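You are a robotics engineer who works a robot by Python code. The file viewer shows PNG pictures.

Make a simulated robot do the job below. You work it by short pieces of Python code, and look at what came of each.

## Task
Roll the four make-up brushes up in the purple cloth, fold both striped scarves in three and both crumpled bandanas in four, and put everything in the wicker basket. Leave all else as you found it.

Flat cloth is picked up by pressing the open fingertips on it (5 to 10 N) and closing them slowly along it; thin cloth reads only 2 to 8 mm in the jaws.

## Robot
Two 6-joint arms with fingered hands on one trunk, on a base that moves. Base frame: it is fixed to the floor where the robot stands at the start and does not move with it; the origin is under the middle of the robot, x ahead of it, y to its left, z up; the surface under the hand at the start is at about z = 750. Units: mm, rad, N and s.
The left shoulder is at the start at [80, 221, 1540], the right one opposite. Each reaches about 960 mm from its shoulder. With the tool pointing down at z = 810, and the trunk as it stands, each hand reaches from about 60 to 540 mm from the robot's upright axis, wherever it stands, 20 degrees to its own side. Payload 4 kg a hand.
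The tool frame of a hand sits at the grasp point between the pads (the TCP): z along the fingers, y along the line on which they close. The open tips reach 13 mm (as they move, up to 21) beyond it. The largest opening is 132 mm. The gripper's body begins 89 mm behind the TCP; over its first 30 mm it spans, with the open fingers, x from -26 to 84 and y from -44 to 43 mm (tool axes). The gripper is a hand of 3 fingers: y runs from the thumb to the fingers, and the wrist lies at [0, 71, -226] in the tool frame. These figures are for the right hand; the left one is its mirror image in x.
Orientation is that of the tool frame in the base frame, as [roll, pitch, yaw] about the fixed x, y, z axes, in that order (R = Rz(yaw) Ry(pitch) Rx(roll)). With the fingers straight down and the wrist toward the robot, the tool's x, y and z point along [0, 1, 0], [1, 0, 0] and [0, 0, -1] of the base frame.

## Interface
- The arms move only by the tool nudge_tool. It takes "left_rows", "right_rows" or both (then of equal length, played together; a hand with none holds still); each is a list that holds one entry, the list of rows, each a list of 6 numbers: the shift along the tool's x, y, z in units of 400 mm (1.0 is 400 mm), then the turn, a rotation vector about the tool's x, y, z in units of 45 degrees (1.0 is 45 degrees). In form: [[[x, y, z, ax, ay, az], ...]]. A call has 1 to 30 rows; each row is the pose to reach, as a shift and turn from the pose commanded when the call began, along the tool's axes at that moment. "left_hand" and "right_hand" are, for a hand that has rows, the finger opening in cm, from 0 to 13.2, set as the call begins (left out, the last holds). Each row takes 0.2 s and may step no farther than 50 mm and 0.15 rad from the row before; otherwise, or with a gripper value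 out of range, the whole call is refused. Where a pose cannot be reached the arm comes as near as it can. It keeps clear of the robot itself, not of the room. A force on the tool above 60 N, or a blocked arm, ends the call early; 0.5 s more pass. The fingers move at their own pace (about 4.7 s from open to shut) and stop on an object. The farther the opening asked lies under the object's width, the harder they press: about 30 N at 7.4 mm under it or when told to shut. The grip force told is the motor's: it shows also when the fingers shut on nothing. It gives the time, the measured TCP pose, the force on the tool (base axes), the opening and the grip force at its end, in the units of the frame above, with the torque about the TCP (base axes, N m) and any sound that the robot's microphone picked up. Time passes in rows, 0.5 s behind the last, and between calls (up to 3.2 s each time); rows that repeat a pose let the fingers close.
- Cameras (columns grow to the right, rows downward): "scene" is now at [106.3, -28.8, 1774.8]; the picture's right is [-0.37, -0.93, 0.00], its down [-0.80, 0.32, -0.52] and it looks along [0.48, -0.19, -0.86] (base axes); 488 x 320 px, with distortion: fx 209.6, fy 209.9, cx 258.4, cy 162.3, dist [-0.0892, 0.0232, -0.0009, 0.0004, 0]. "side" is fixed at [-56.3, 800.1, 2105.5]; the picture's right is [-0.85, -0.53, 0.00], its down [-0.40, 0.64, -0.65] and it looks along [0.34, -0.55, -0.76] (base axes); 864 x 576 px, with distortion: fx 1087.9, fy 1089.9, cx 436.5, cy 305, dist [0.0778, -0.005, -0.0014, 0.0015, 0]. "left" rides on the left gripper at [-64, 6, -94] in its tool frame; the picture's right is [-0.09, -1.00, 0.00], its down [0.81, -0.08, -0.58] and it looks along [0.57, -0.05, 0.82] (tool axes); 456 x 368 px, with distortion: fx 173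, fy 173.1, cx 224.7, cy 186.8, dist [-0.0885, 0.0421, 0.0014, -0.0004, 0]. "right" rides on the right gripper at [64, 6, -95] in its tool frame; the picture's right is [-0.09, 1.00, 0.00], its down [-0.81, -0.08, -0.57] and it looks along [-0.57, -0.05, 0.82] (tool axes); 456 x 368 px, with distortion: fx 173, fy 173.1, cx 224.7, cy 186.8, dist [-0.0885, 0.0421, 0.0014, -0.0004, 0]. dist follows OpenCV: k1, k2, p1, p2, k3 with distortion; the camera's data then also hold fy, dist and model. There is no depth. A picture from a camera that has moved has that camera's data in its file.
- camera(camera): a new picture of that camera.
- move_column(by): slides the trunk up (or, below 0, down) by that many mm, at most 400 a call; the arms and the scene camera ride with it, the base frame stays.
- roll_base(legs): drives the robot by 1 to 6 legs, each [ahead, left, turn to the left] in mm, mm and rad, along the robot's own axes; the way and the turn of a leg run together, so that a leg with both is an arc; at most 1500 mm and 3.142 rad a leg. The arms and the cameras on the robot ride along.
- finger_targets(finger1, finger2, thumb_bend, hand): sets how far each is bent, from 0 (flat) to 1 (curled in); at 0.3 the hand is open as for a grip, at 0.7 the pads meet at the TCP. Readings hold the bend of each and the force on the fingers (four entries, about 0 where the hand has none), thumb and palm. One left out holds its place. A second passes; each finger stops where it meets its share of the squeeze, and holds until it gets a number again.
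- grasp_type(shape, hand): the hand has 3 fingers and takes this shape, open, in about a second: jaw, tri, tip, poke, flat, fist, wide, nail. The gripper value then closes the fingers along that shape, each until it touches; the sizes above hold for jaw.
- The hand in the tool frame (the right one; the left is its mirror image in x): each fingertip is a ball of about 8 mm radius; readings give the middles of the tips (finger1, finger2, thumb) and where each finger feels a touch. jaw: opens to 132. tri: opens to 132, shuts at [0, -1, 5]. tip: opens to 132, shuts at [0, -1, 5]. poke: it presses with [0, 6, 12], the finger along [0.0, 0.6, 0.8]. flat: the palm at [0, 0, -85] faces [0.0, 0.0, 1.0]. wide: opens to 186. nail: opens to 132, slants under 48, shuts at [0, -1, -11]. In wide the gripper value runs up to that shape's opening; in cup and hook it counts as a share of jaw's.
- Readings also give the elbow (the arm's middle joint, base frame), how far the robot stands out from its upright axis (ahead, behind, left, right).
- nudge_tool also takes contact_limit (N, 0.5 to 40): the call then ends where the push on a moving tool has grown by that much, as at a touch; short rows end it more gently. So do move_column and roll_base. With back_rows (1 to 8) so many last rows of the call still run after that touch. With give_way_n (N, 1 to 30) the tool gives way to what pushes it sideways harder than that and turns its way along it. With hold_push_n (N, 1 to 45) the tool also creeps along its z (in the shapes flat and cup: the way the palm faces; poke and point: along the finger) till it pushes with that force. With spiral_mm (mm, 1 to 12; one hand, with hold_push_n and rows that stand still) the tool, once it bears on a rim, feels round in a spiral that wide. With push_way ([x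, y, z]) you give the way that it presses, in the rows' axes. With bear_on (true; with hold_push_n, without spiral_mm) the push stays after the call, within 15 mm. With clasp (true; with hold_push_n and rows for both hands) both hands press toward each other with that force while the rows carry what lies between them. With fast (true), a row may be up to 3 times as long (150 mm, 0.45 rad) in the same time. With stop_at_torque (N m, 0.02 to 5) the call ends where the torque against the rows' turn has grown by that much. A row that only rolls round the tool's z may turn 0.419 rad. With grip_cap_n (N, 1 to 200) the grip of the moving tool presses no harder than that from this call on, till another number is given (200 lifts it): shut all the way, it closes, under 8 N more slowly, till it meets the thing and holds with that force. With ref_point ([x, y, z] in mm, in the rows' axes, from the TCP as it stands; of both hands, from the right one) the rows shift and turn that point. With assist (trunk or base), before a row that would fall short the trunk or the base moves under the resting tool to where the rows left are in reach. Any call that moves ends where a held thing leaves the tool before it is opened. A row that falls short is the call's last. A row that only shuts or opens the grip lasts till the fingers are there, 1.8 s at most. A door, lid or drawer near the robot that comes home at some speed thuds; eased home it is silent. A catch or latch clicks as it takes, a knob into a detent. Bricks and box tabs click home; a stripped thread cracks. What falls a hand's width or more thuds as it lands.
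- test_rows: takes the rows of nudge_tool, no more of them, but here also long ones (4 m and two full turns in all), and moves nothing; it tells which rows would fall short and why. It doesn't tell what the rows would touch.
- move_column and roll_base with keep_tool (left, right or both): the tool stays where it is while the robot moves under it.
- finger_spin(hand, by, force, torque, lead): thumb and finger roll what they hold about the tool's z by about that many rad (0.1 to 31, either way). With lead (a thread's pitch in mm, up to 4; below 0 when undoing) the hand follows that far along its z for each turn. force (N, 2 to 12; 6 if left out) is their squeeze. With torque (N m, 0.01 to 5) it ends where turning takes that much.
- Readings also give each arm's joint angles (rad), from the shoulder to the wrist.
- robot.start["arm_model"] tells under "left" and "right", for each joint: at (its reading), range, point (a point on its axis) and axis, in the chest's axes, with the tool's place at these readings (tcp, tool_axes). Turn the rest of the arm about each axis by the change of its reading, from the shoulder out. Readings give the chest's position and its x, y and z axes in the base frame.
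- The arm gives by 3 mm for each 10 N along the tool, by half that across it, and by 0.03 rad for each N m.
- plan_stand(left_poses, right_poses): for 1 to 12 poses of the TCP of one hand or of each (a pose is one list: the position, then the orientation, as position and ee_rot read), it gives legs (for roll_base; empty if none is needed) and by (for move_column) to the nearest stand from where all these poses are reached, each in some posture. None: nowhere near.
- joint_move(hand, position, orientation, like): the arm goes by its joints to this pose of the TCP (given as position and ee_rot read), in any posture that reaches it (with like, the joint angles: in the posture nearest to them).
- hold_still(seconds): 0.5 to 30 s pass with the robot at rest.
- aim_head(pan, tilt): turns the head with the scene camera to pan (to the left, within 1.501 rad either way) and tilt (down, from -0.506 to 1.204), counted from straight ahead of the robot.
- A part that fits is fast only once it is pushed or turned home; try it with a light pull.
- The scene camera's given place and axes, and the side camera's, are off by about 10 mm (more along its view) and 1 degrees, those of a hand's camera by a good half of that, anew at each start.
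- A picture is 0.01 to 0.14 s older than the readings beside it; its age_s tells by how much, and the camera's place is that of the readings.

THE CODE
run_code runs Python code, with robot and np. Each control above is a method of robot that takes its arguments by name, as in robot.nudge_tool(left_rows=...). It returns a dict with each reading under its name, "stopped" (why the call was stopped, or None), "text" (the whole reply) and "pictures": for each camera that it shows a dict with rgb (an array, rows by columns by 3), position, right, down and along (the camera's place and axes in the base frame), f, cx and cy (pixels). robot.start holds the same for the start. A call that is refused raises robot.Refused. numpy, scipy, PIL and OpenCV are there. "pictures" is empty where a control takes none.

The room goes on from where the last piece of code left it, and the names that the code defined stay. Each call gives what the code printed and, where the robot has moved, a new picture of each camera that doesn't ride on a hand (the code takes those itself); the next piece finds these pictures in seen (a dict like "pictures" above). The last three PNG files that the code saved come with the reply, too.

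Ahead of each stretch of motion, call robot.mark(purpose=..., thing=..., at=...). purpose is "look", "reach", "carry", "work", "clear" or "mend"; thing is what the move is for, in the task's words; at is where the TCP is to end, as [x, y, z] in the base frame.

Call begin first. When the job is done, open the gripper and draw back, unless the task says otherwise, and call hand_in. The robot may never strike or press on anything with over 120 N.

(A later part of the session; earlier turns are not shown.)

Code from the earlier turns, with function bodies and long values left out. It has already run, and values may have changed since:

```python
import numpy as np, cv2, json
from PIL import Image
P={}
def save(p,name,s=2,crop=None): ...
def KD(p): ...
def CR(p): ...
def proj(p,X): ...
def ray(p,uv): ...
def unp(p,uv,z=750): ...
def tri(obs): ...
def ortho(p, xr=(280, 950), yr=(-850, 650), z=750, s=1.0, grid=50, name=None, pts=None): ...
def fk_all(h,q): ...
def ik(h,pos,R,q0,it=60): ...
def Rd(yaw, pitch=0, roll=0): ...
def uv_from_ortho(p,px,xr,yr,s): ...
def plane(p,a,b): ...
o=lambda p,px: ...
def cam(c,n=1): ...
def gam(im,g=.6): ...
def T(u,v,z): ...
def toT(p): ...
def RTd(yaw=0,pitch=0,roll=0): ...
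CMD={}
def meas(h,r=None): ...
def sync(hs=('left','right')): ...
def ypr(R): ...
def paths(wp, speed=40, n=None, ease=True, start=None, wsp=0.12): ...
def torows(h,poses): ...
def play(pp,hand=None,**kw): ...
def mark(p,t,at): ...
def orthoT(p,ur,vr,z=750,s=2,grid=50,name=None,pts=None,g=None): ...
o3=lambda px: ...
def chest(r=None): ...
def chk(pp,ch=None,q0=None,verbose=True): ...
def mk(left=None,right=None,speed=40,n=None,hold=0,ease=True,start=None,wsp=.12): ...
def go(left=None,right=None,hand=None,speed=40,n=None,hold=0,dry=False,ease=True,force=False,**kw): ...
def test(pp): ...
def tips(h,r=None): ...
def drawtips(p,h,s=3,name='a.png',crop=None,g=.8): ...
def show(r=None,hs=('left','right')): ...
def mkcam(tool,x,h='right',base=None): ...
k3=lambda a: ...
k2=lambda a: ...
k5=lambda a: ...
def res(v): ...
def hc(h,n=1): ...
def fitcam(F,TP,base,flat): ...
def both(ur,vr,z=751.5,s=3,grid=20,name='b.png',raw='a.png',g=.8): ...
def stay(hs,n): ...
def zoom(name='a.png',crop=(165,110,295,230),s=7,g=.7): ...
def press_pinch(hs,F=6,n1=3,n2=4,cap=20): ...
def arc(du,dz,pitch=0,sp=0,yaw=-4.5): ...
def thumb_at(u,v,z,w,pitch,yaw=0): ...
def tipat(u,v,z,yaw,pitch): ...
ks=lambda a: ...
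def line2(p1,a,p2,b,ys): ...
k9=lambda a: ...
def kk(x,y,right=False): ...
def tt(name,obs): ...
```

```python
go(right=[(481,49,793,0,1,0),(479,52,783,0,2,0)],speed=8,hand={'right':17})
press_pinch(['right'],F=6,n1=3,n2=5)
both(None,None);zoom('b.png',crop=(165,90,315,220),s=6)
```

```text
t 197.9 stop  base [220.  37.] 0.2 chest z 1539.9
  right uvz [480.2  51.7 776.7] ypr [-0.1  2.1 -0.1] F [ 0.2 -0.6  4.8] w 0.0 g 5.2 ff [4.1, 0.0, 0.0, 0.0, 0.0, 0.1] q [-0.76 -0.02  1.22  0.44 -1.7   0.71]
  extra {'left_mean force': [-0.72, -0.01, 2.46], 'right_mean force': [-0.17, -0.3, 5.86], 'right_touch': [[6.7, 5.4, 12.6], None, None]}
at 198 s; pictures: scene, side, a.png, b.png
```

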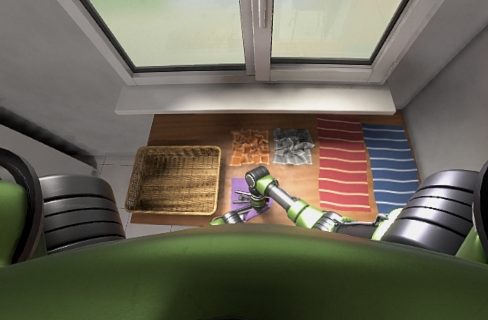

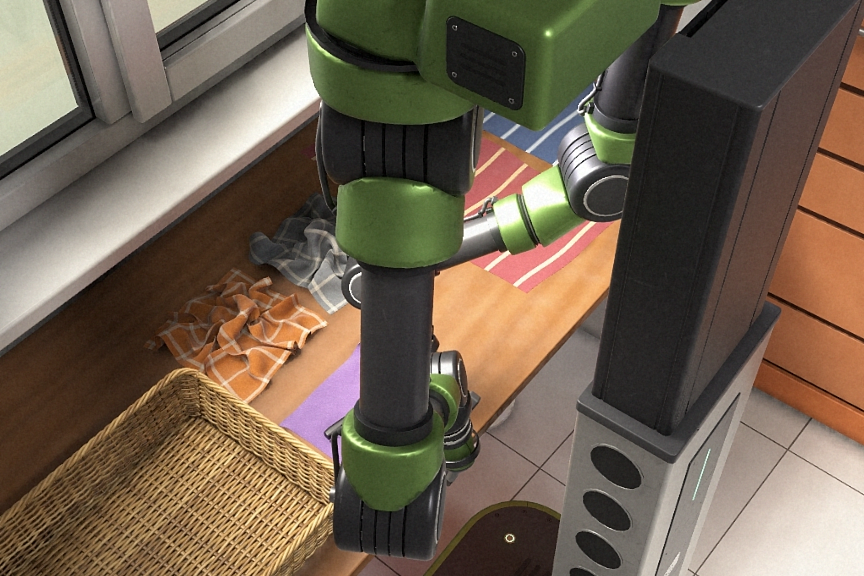

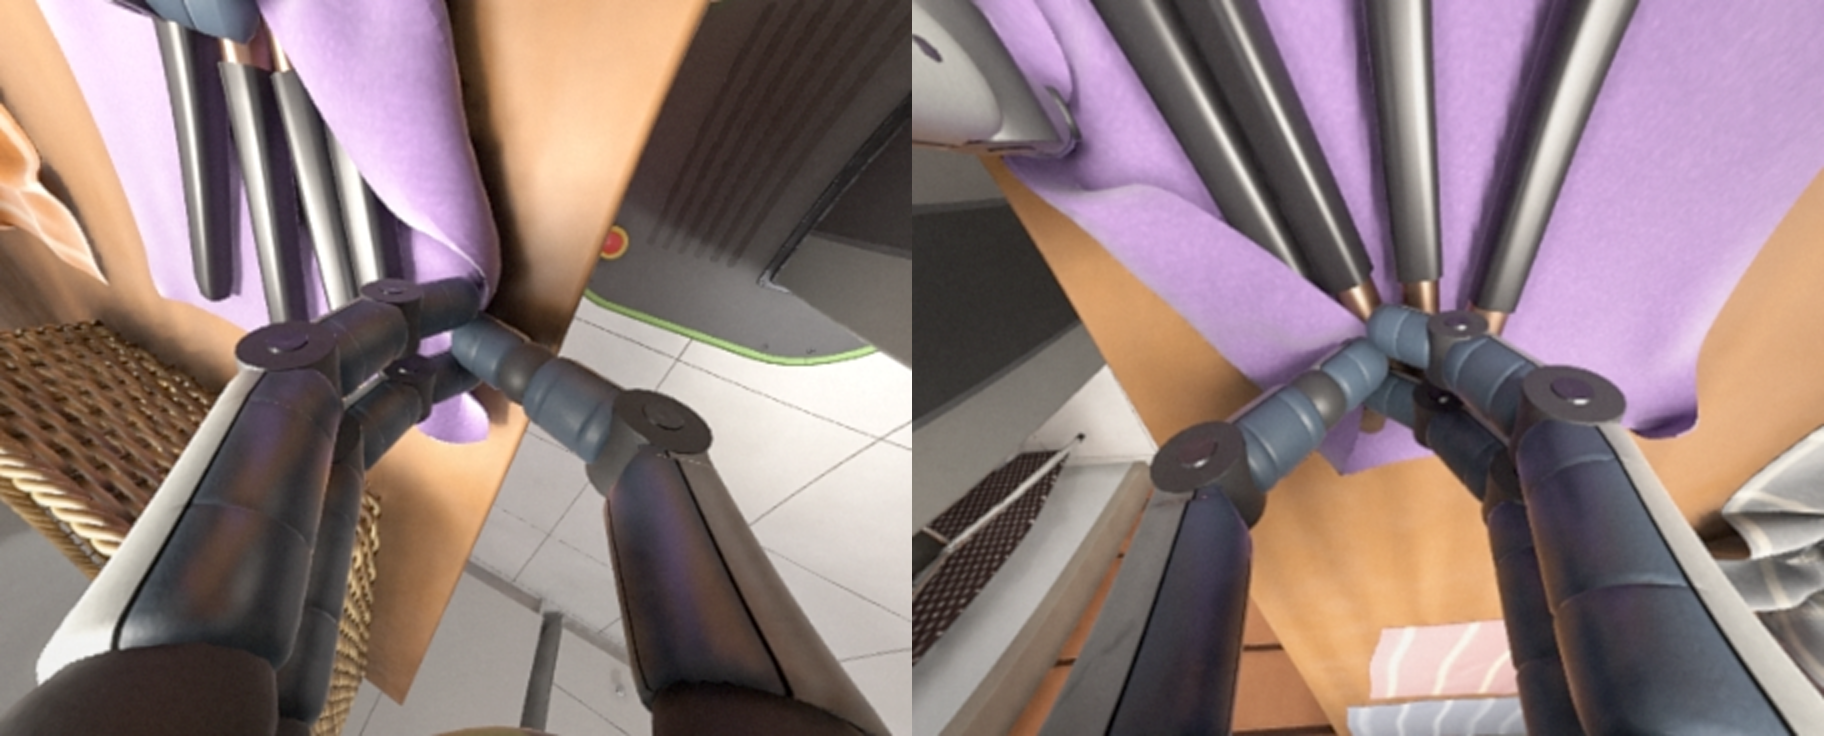

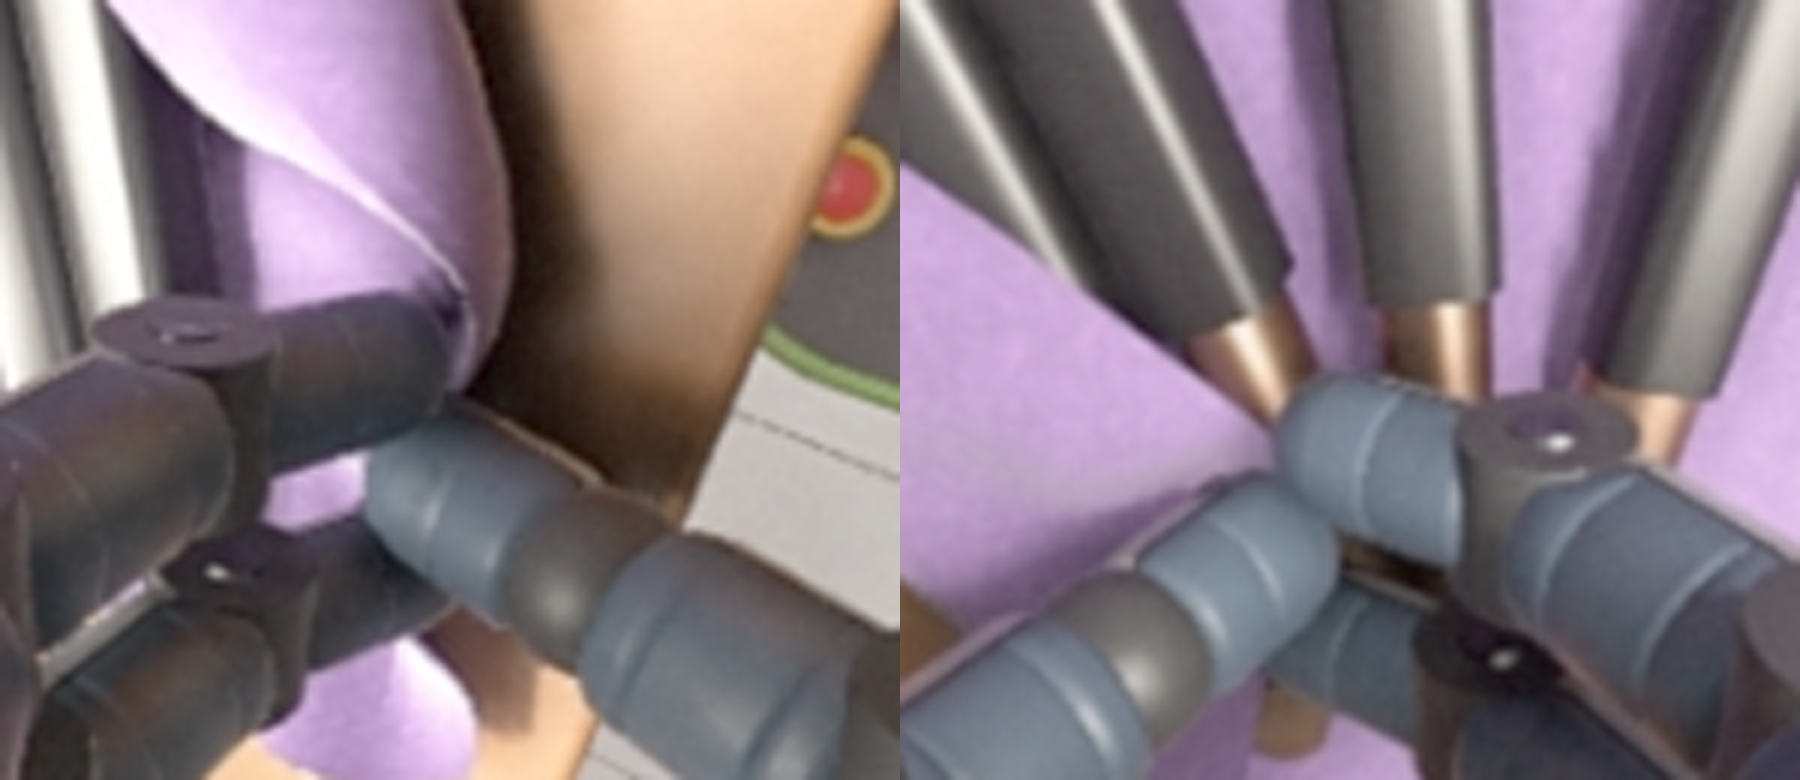

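```python
mark('mend','make-up brushes',(515,115,800))
go(right=[(480,52,792,0,2,0),(495,70,812,-2,1,0),(516,95,812,-5,0,0)],speed=14,hand={'right':50},hold=1)
show()
l=hc('left');r=hc('right')
Image.fromarray(np.hstack([cv2.resize(gam(q['rgb'],.8),None,fx=2,fy=2,interpolation=cv2.INTER_CUBIC) for q in (l,r)])).save('a.png')
Image.fromarray(np.hstack([orthoT(l,(370,640),(40,220),762,3.3,10,g=1.3),orthoT(r,(370,640),(-30,200),762,3.3,10,pts=toT(tips('right')),g=.9)])).save('b.png')
```

```text
t 200.1 stop  base [220.  37.] 0.2 chest z 1540.0
  left uvz [402.1 135.8 770.9] ypr [ 4.3 26.   0.2] F [-0.9  0.   2.4] w 0.0 g 20.0 ff [0.1, 0.0, 0.1, 0.0, 0.0, 0.0] q [-1.06 -0.51  1.61  0.25 -1.19  1.02]
  right uvz [515.6  94.7 811.3] ypr [-5.3 -0.3  0.1] F [-0.7 -0.4 -0.2] w 49.4 g 0.0 ff [0.1, 0.0, 0.0, 0.0, 0.1, 0.0] q [-0.75  0.1   1.18  0.52 -1.76  0.82]
at 200 s; pictures: scene, side, a.png, b.png
```

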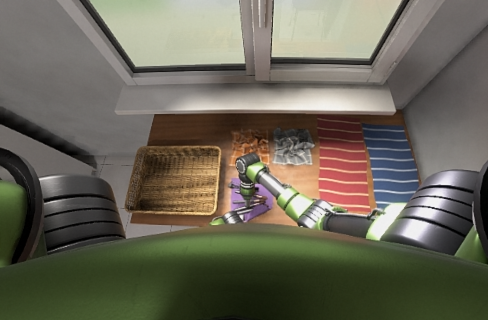

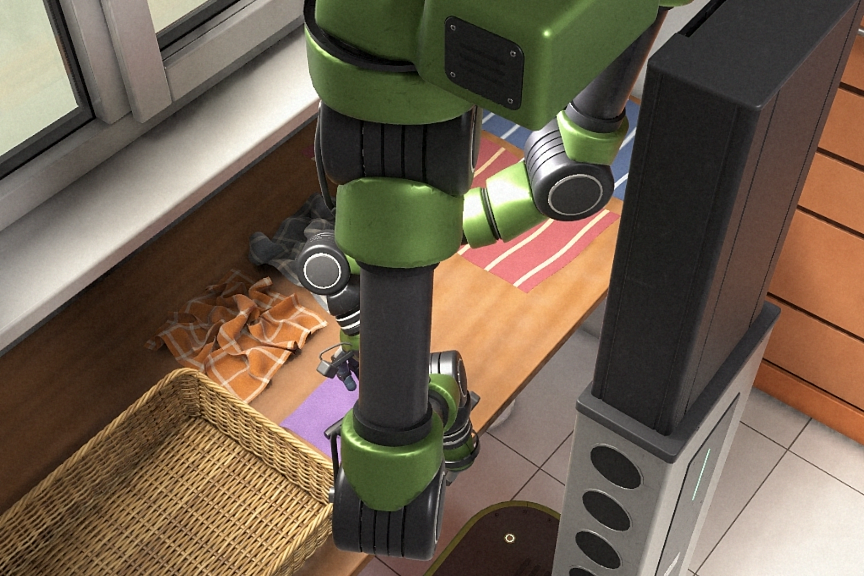

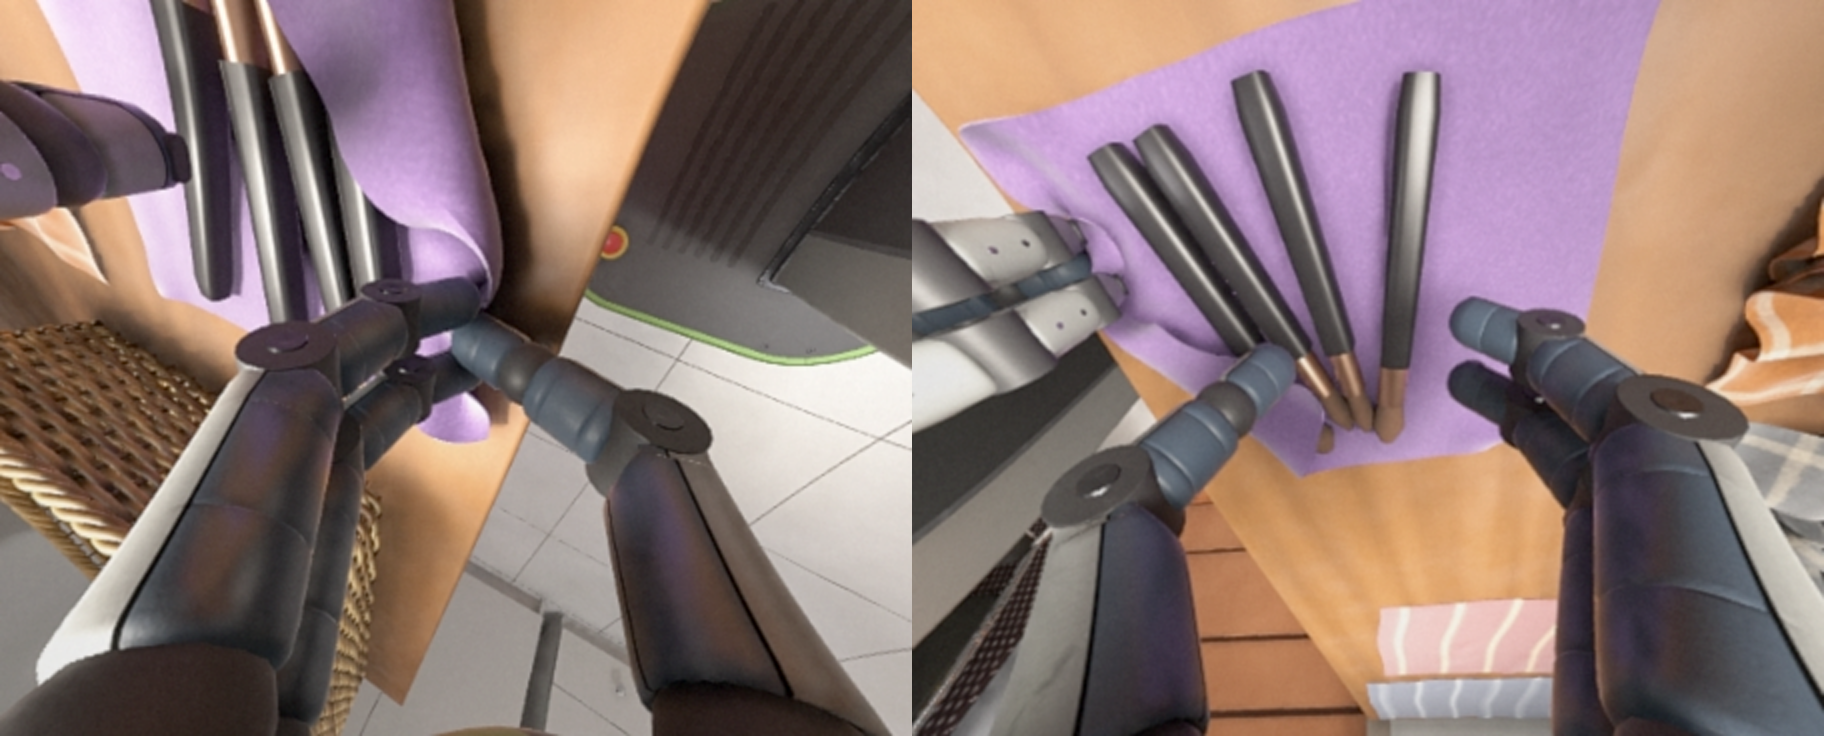

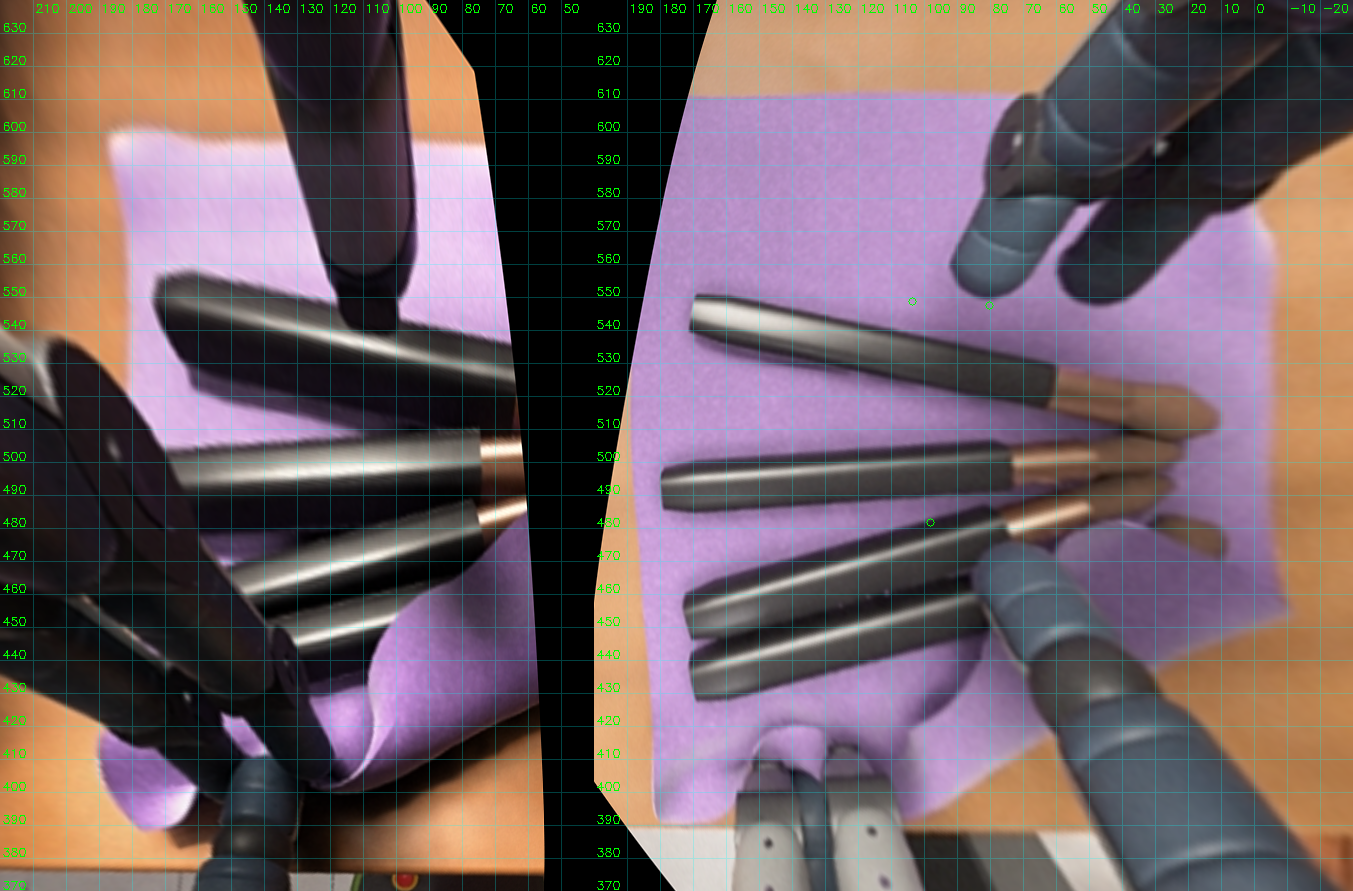

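```python
mark('mend','make-up brushes',(517,113,768))
go(left=[(403,136,779,4,25,0),(402,137,790,4,24,0)],right=[(516.5,104,806,-4,0,0),(517,110,799,-4,0,0)],n=3,ease=False,hand={'left':24,'right':56})
go(left=[(405,160,840,2,22,0),(430,215,880,0,22,0),(465,300,890,0,22,0)],right=[(517,113,790,-4,0,0),(517.5,113,780,-4,0,0),(517.5,113,769,-4,0,0)],speed=30,hold=1)
show()
r=hc('right');save(gam(r['rgb'],.8),'a.png',2)
orthoT(r,(370,640),(-30,200),762,3.3,10,name='b.png',pts=toT(tips('right')),g=.9);
```

```text
t 203.5 stop  base [220.  37.] 0.2 chest z 1540.0
  left uvz [461.5 295.5 889.7] ypr [ 0.2 21.9  0.2] F [-1.5  0.1  1.3] w 25.6 g 0.0 ff [0.1, 0.0, 0.0, 0.0, 0.0, 0.1] q [ 0.24 -0.62  2.04 -0.08 -1.73 -0.24]
  right uvz [517.4 112.8 768.5] ypr [-4.2 -0.3  0. ] F [-0.6  0.1  0.6] w 55.0 g 0.0 ff [0.1, 0.0, 0.0, 0.0, 0.1, 0.1] q [-0.78  0.22  0.88  0.51 -1.6   0.74]
  extra {'left hand out of reach, approached as far as the arm can': "row 9 (row 9: the arm would meet the robot's body; short by 5.0 mm and 0.0 rad)"}
at 204 s; pictures: scene, side, a.png, b.png
```

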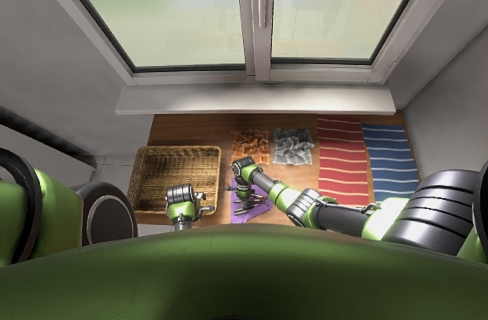

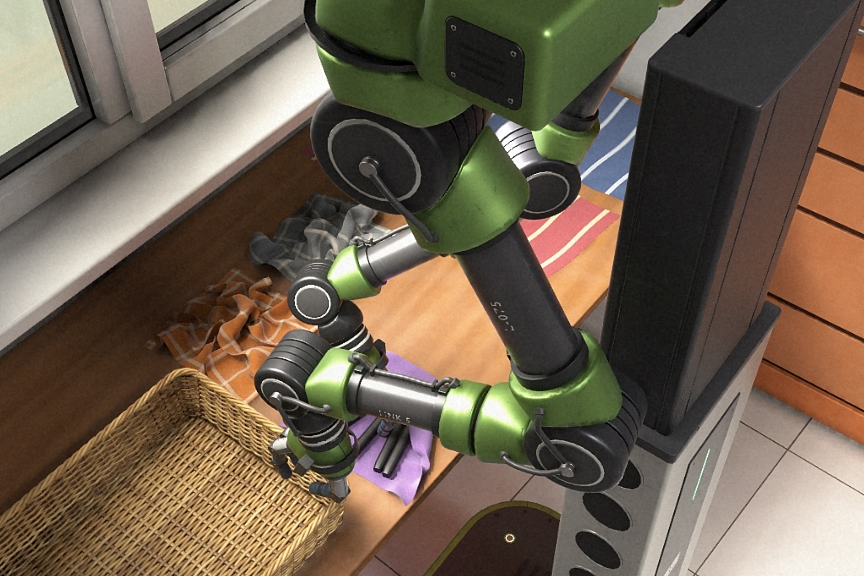

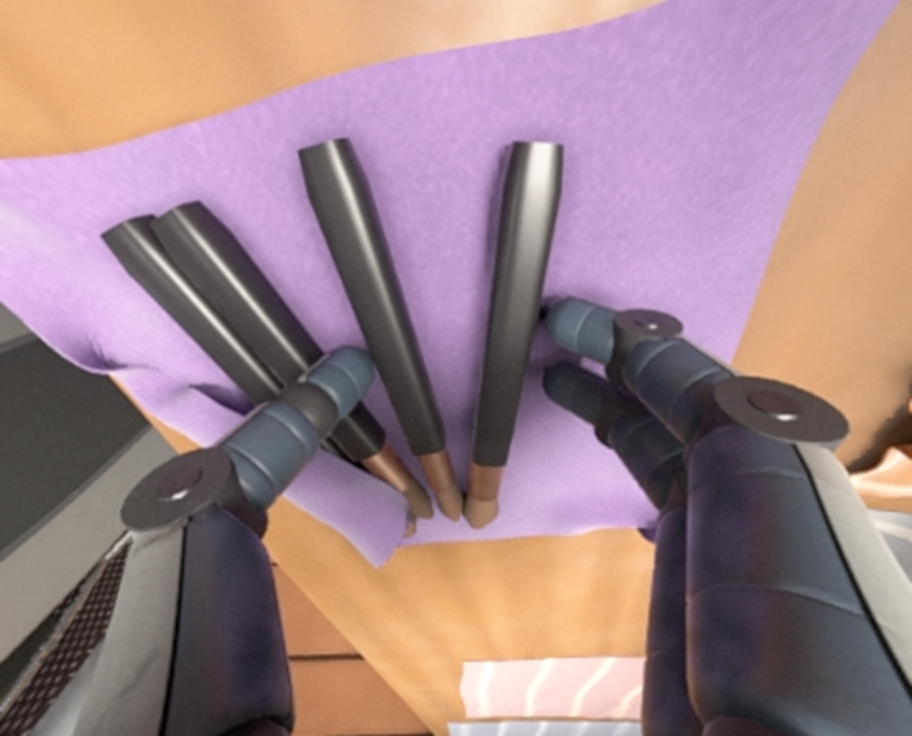

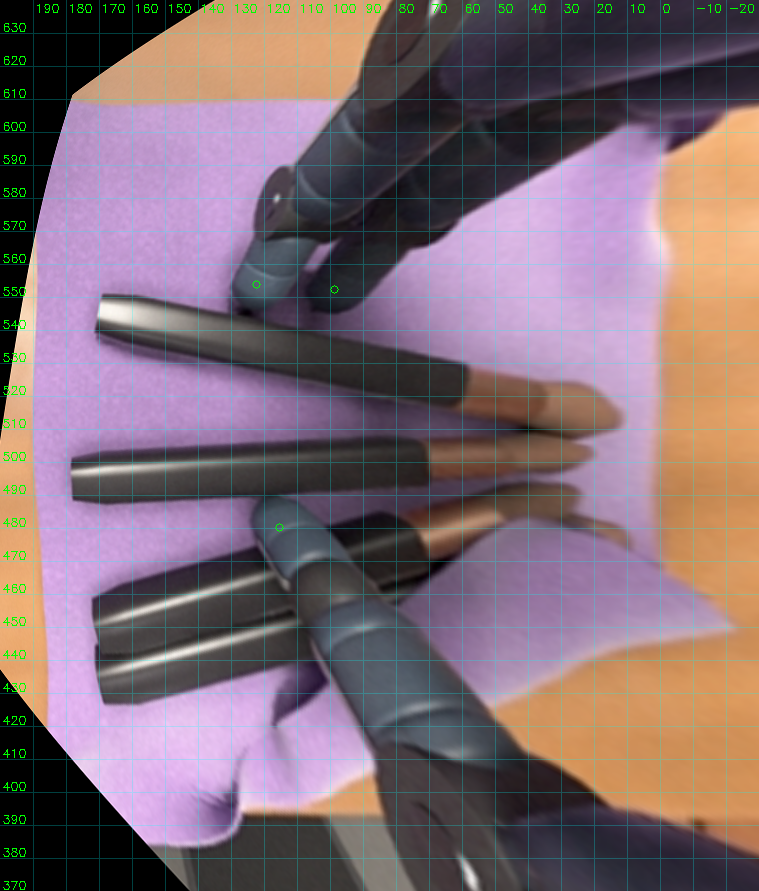

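```python
sync(['left'])
mark('mend','purple cloth',(546,112,766))
go(right=[(517.5,113,765.8,-4,0,0)],n=1,ease=False,hold=1)
show(hs=['right'])
go(right=[(546,112,765.8,-3,0,0)],speed=6)
show(hs=['right'])
r=hc('right');save(gam(r['rgb'],.8),'a.png',2)
orthoT(r,(370,670),(-30,200),762,3.3,10,name='b.png',pts=toT(tips('right')),g=.9);
```

```text
t 204.2 stop  base [220.  37.] 0.2 chest z 1540.0
  right uvz [516.8 112.8 765.7] ypr [-4.2 -0.3 -0.1] F [-0.4  0.1  0.4] w 55.0 g 0.0 ff [0.1, 0.0, 0.1, 0.0, 0.1, 0.1] q [-0.78  0.23  0.86  0.51 -1.59  0.74]
t 205.9 stop  base [220.  37.] 0.2 chest z 1540.0
  right uvz [545.  111.7 765.2] ypr [-3.3 -0.4  0. ] F [-1.1  0.2  0.5] w 55.0 g 0.1 ff [0.1, 0.0, 0.0, 0.0, 0.2, 0.1] q [-0.74  0.31  0.74  0.48 -1.58  0.67]
at 206 s; pictures: scene, side, a.png, b.png
```

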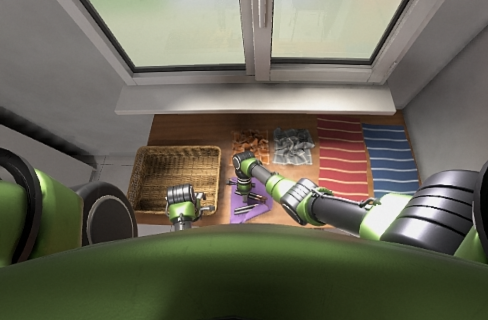

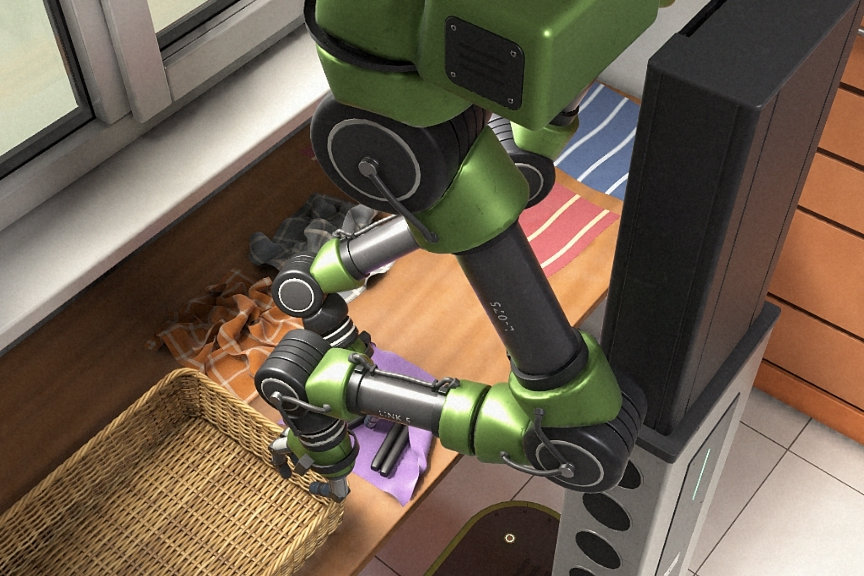

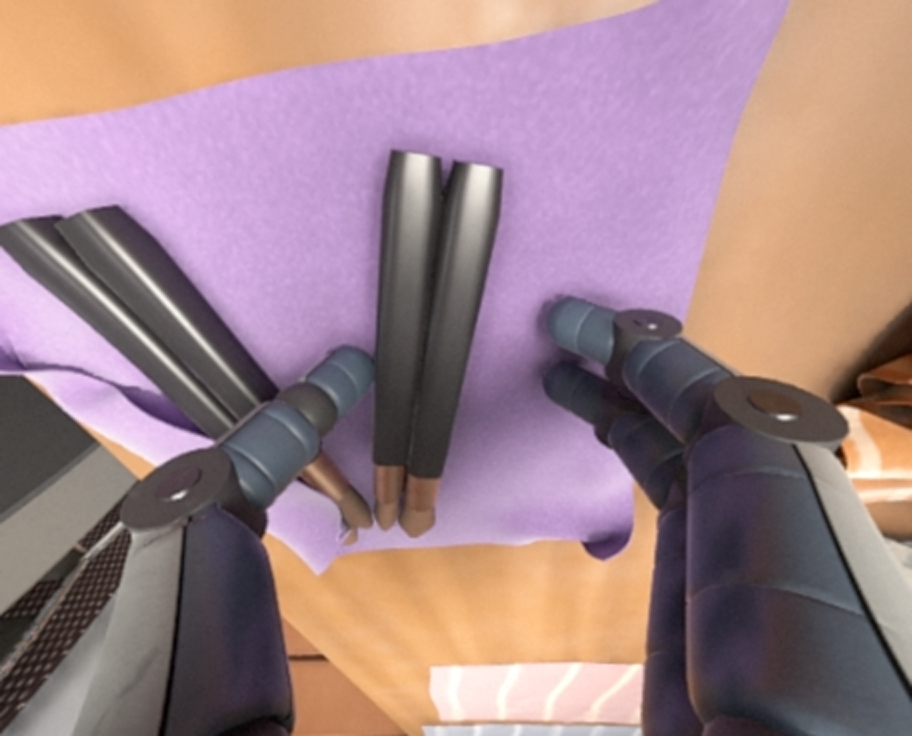

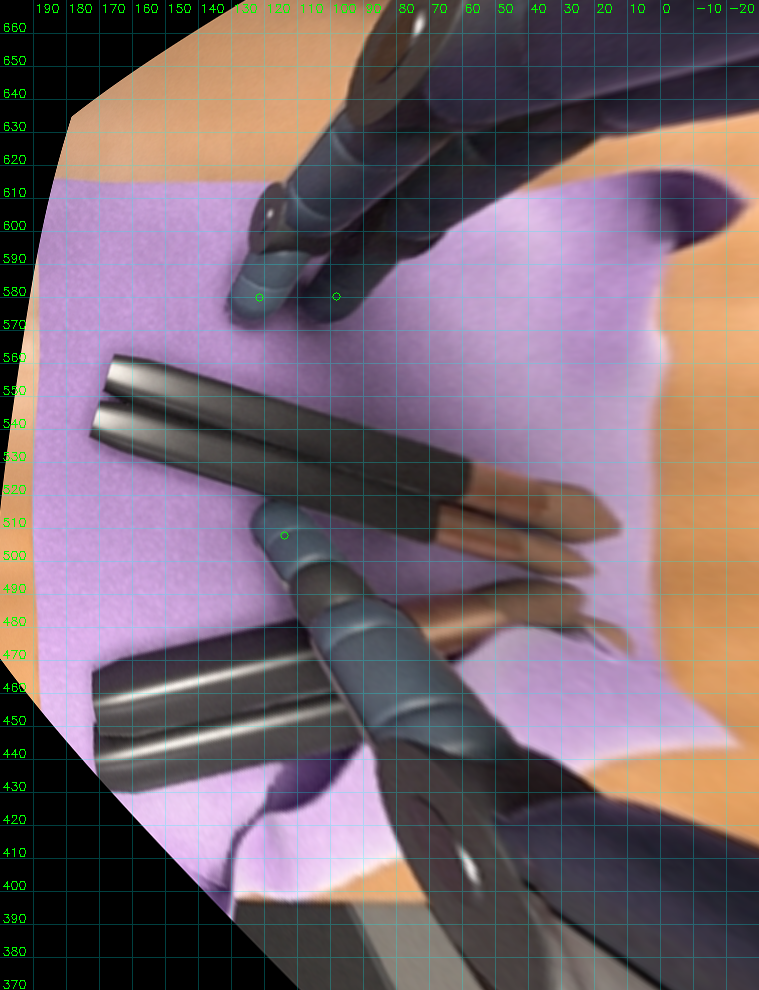

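```python
go(right=[(533,112,766.5,-4,0,0),(531,112,766.5,-4,0,0)],n=5,ease=False,hand={'right':20},grip_cap_n=9)
go(right=[(523,112,767,-1,0,0)],n=3,hold=1)
show(hs=['right'])
r=hc('right');save(gam(r['rgb'],.8),'a.png',2)
orthoT(r,(370,670),(-30,200),762,3.3,10,name='b.png',pts=toT(tips('right')),g=.9);
```

```text
t 208.3 stop  base [220.  37.] 0.2 chest z 1540.0
  right uvz [523.1 111.8 767.1] ypr [-1.2 -0.2 -0.2] F [-0.3 -0.3  2.4] w 28.3 g 9.3 ff [3.8, 3.6, 0.0, 0.0, 7.4, 0.0] q [-0.78  0.25  0.83  0.48 -1.61  0.69]
  extra {'right_touch': [[11.5, 15.0, 5.5], [-12.2, 16.3, 6.5], [-0.6, -14.3, 5.3]]}
at 208 s; pictures: scene, side, a.png, b.png
```

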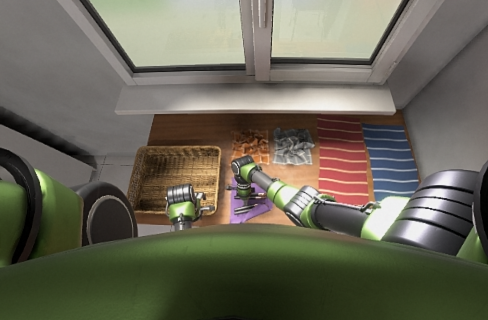

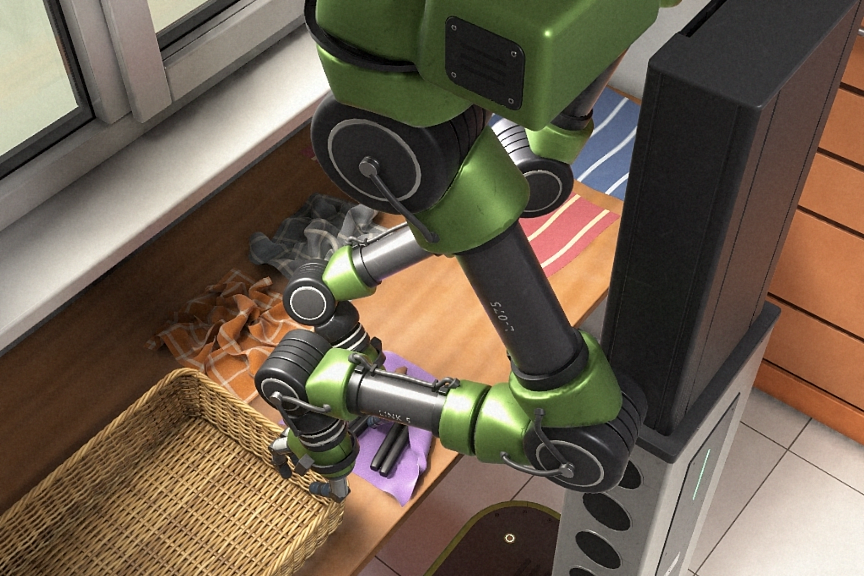

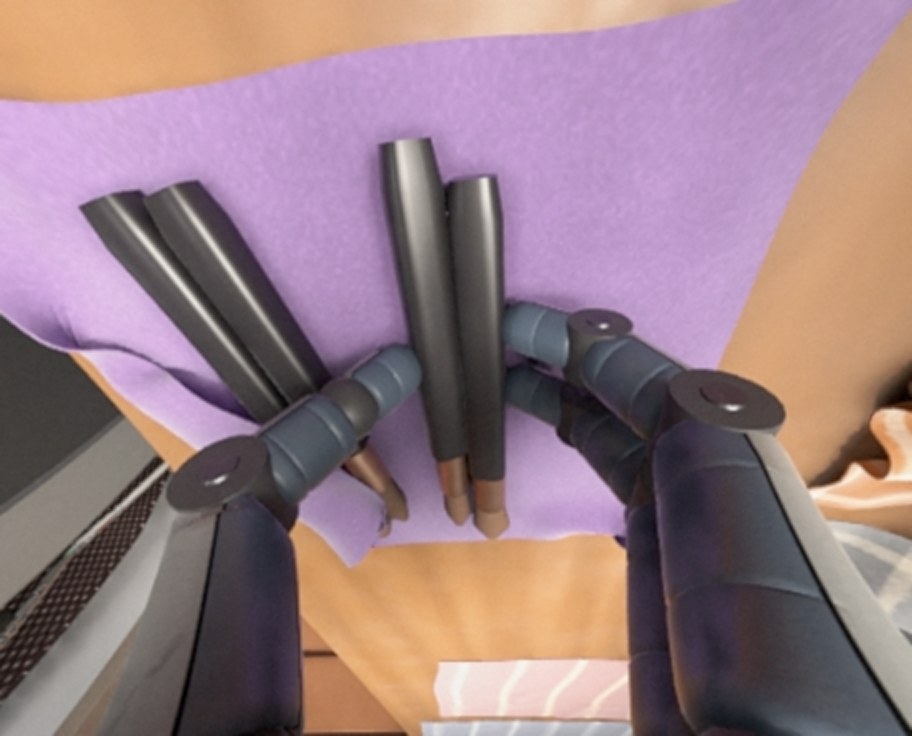

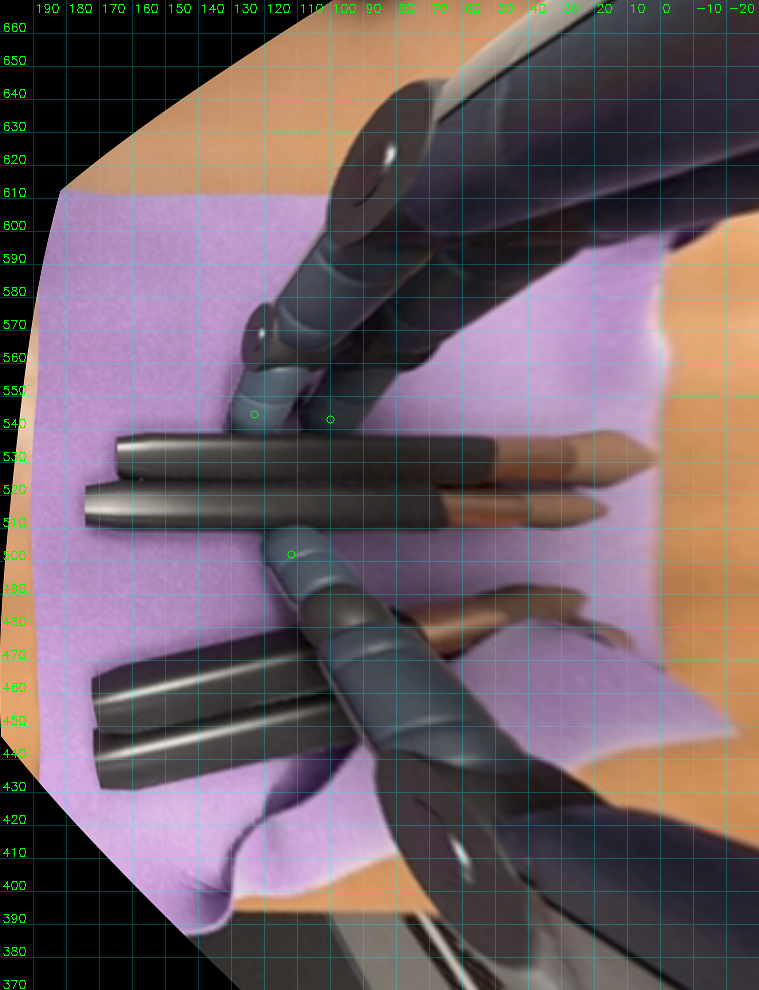

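```python
go(right=[(523,113,764.2,-1,0,0)],n=2,ease=False,hand={'right':33},hold=1)
show(hs=['right'])
z0=toT(CMD['right'][0])[2]
go(right=[(552,114,z0,-1,0,0)],speed=6,hold_push_n=4)
show(hs=['right'])
r=hc('right');save(gam(r['rgb'],.8),'a.png',2)
orthoT(r,(370,670),(-30,200),762,3.3,10,name='b.png',pts=toT(tips('right')),g=.9);
```

```text
t 211.1 stop  base [220.  37.] 0.2 chest z 1539.9
  right uvz [522.7 112.2 764.5] ypr [-1.2 -0.2 -0.2] F [-1.4 -0.5  1.3] w 31.5 g 0.1 ff [0.2, 0.1, 0.0, 0.0, 0.3, 0.1] q [-0.78  0.26  0.82  0.48 -1.6   0.69]
t 213.1 stop  base [220.  37.] 0.2 chest z 1540.0
  right uvz [551.6 113.7 764.4] ypr [-1.2 -0.1 -0.2] F [-2.4  0.3  3.5] w 33.2 g 0.0 ff [0.1, 0.1, 0.1, 0.0, 0.2, 0.0] q [-0.74  0.35  0.68  0.46 -1.57  0.63]
at 213 s; pictures: scene, side, a.png, b.png
```

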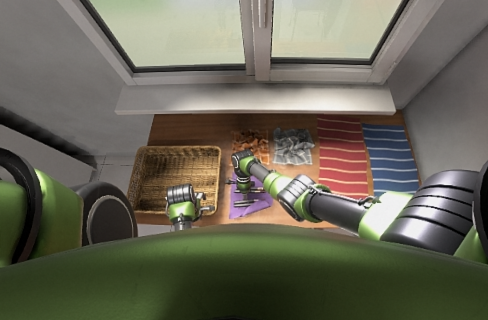

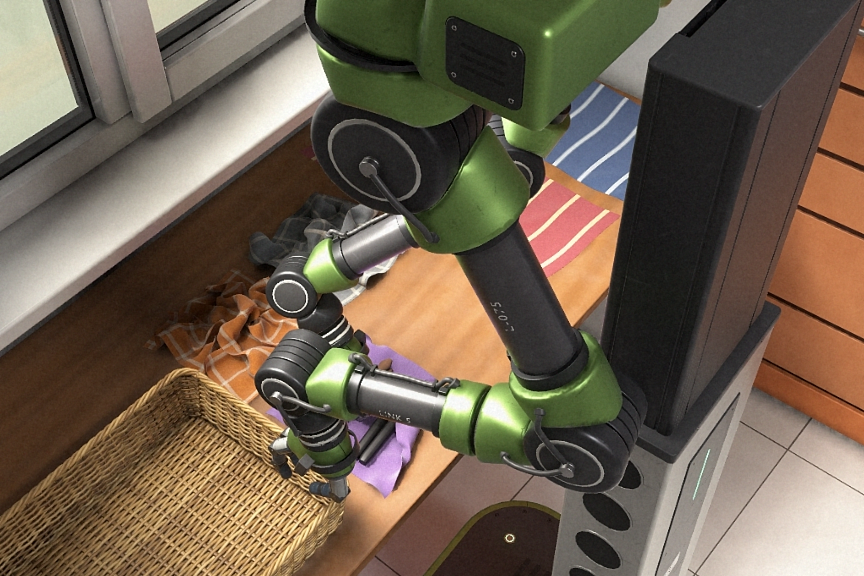

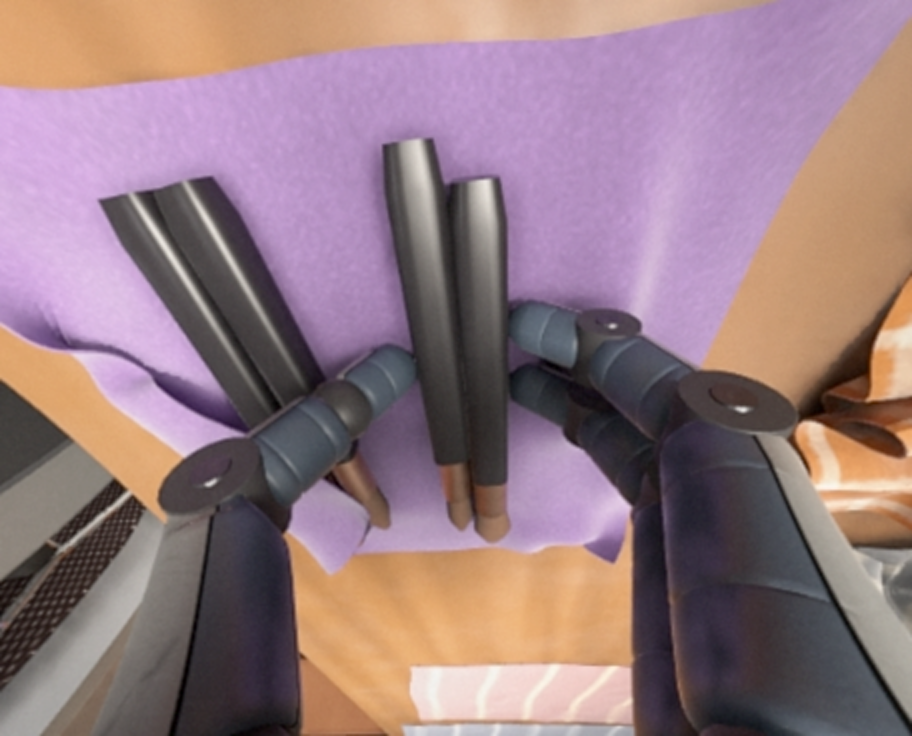

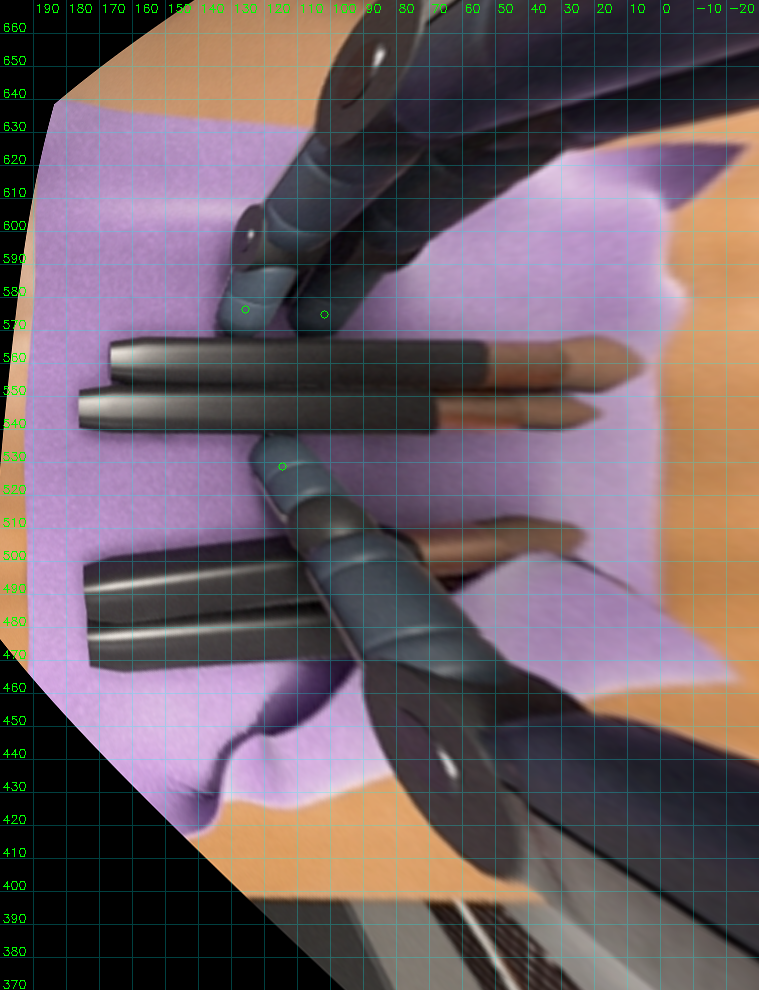

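```python
mark('mend','make-up brushes',(489,122,767))
go(right=[(551.6,113.7,772,-1,0,0),(550,114,790,-1,0,0),(520,118,803,2,0,0),(492,121,798,5,0,0)],speed=16,hand={'right':38},hold=1)
show(hs=['right'])
r=hc('right');save(gam(r['rgb'],.8),'a.png',2)
orthoT(r,(370,670),(-30,200),760,3.3,10,name='b.png',pts=toT(tips('right')),g=.9);
```

```text
t 215.0 stop  base [220.  37.] 0.2 chest z 1540.0
  right uvz [492.6 120.9 797. ] ypr [ 4.7 -0.   0.1] F [-0.1  0.2 -0.4] w 39.7 g 0.1 ff [0.0, 0.0, 0.1, 0.0, 0.1, 0.0] q [-0.86  0.16  1.07  0.48 -1.74  0.74]
at 215 s; pictures: scene, side, a.png, b.png
```

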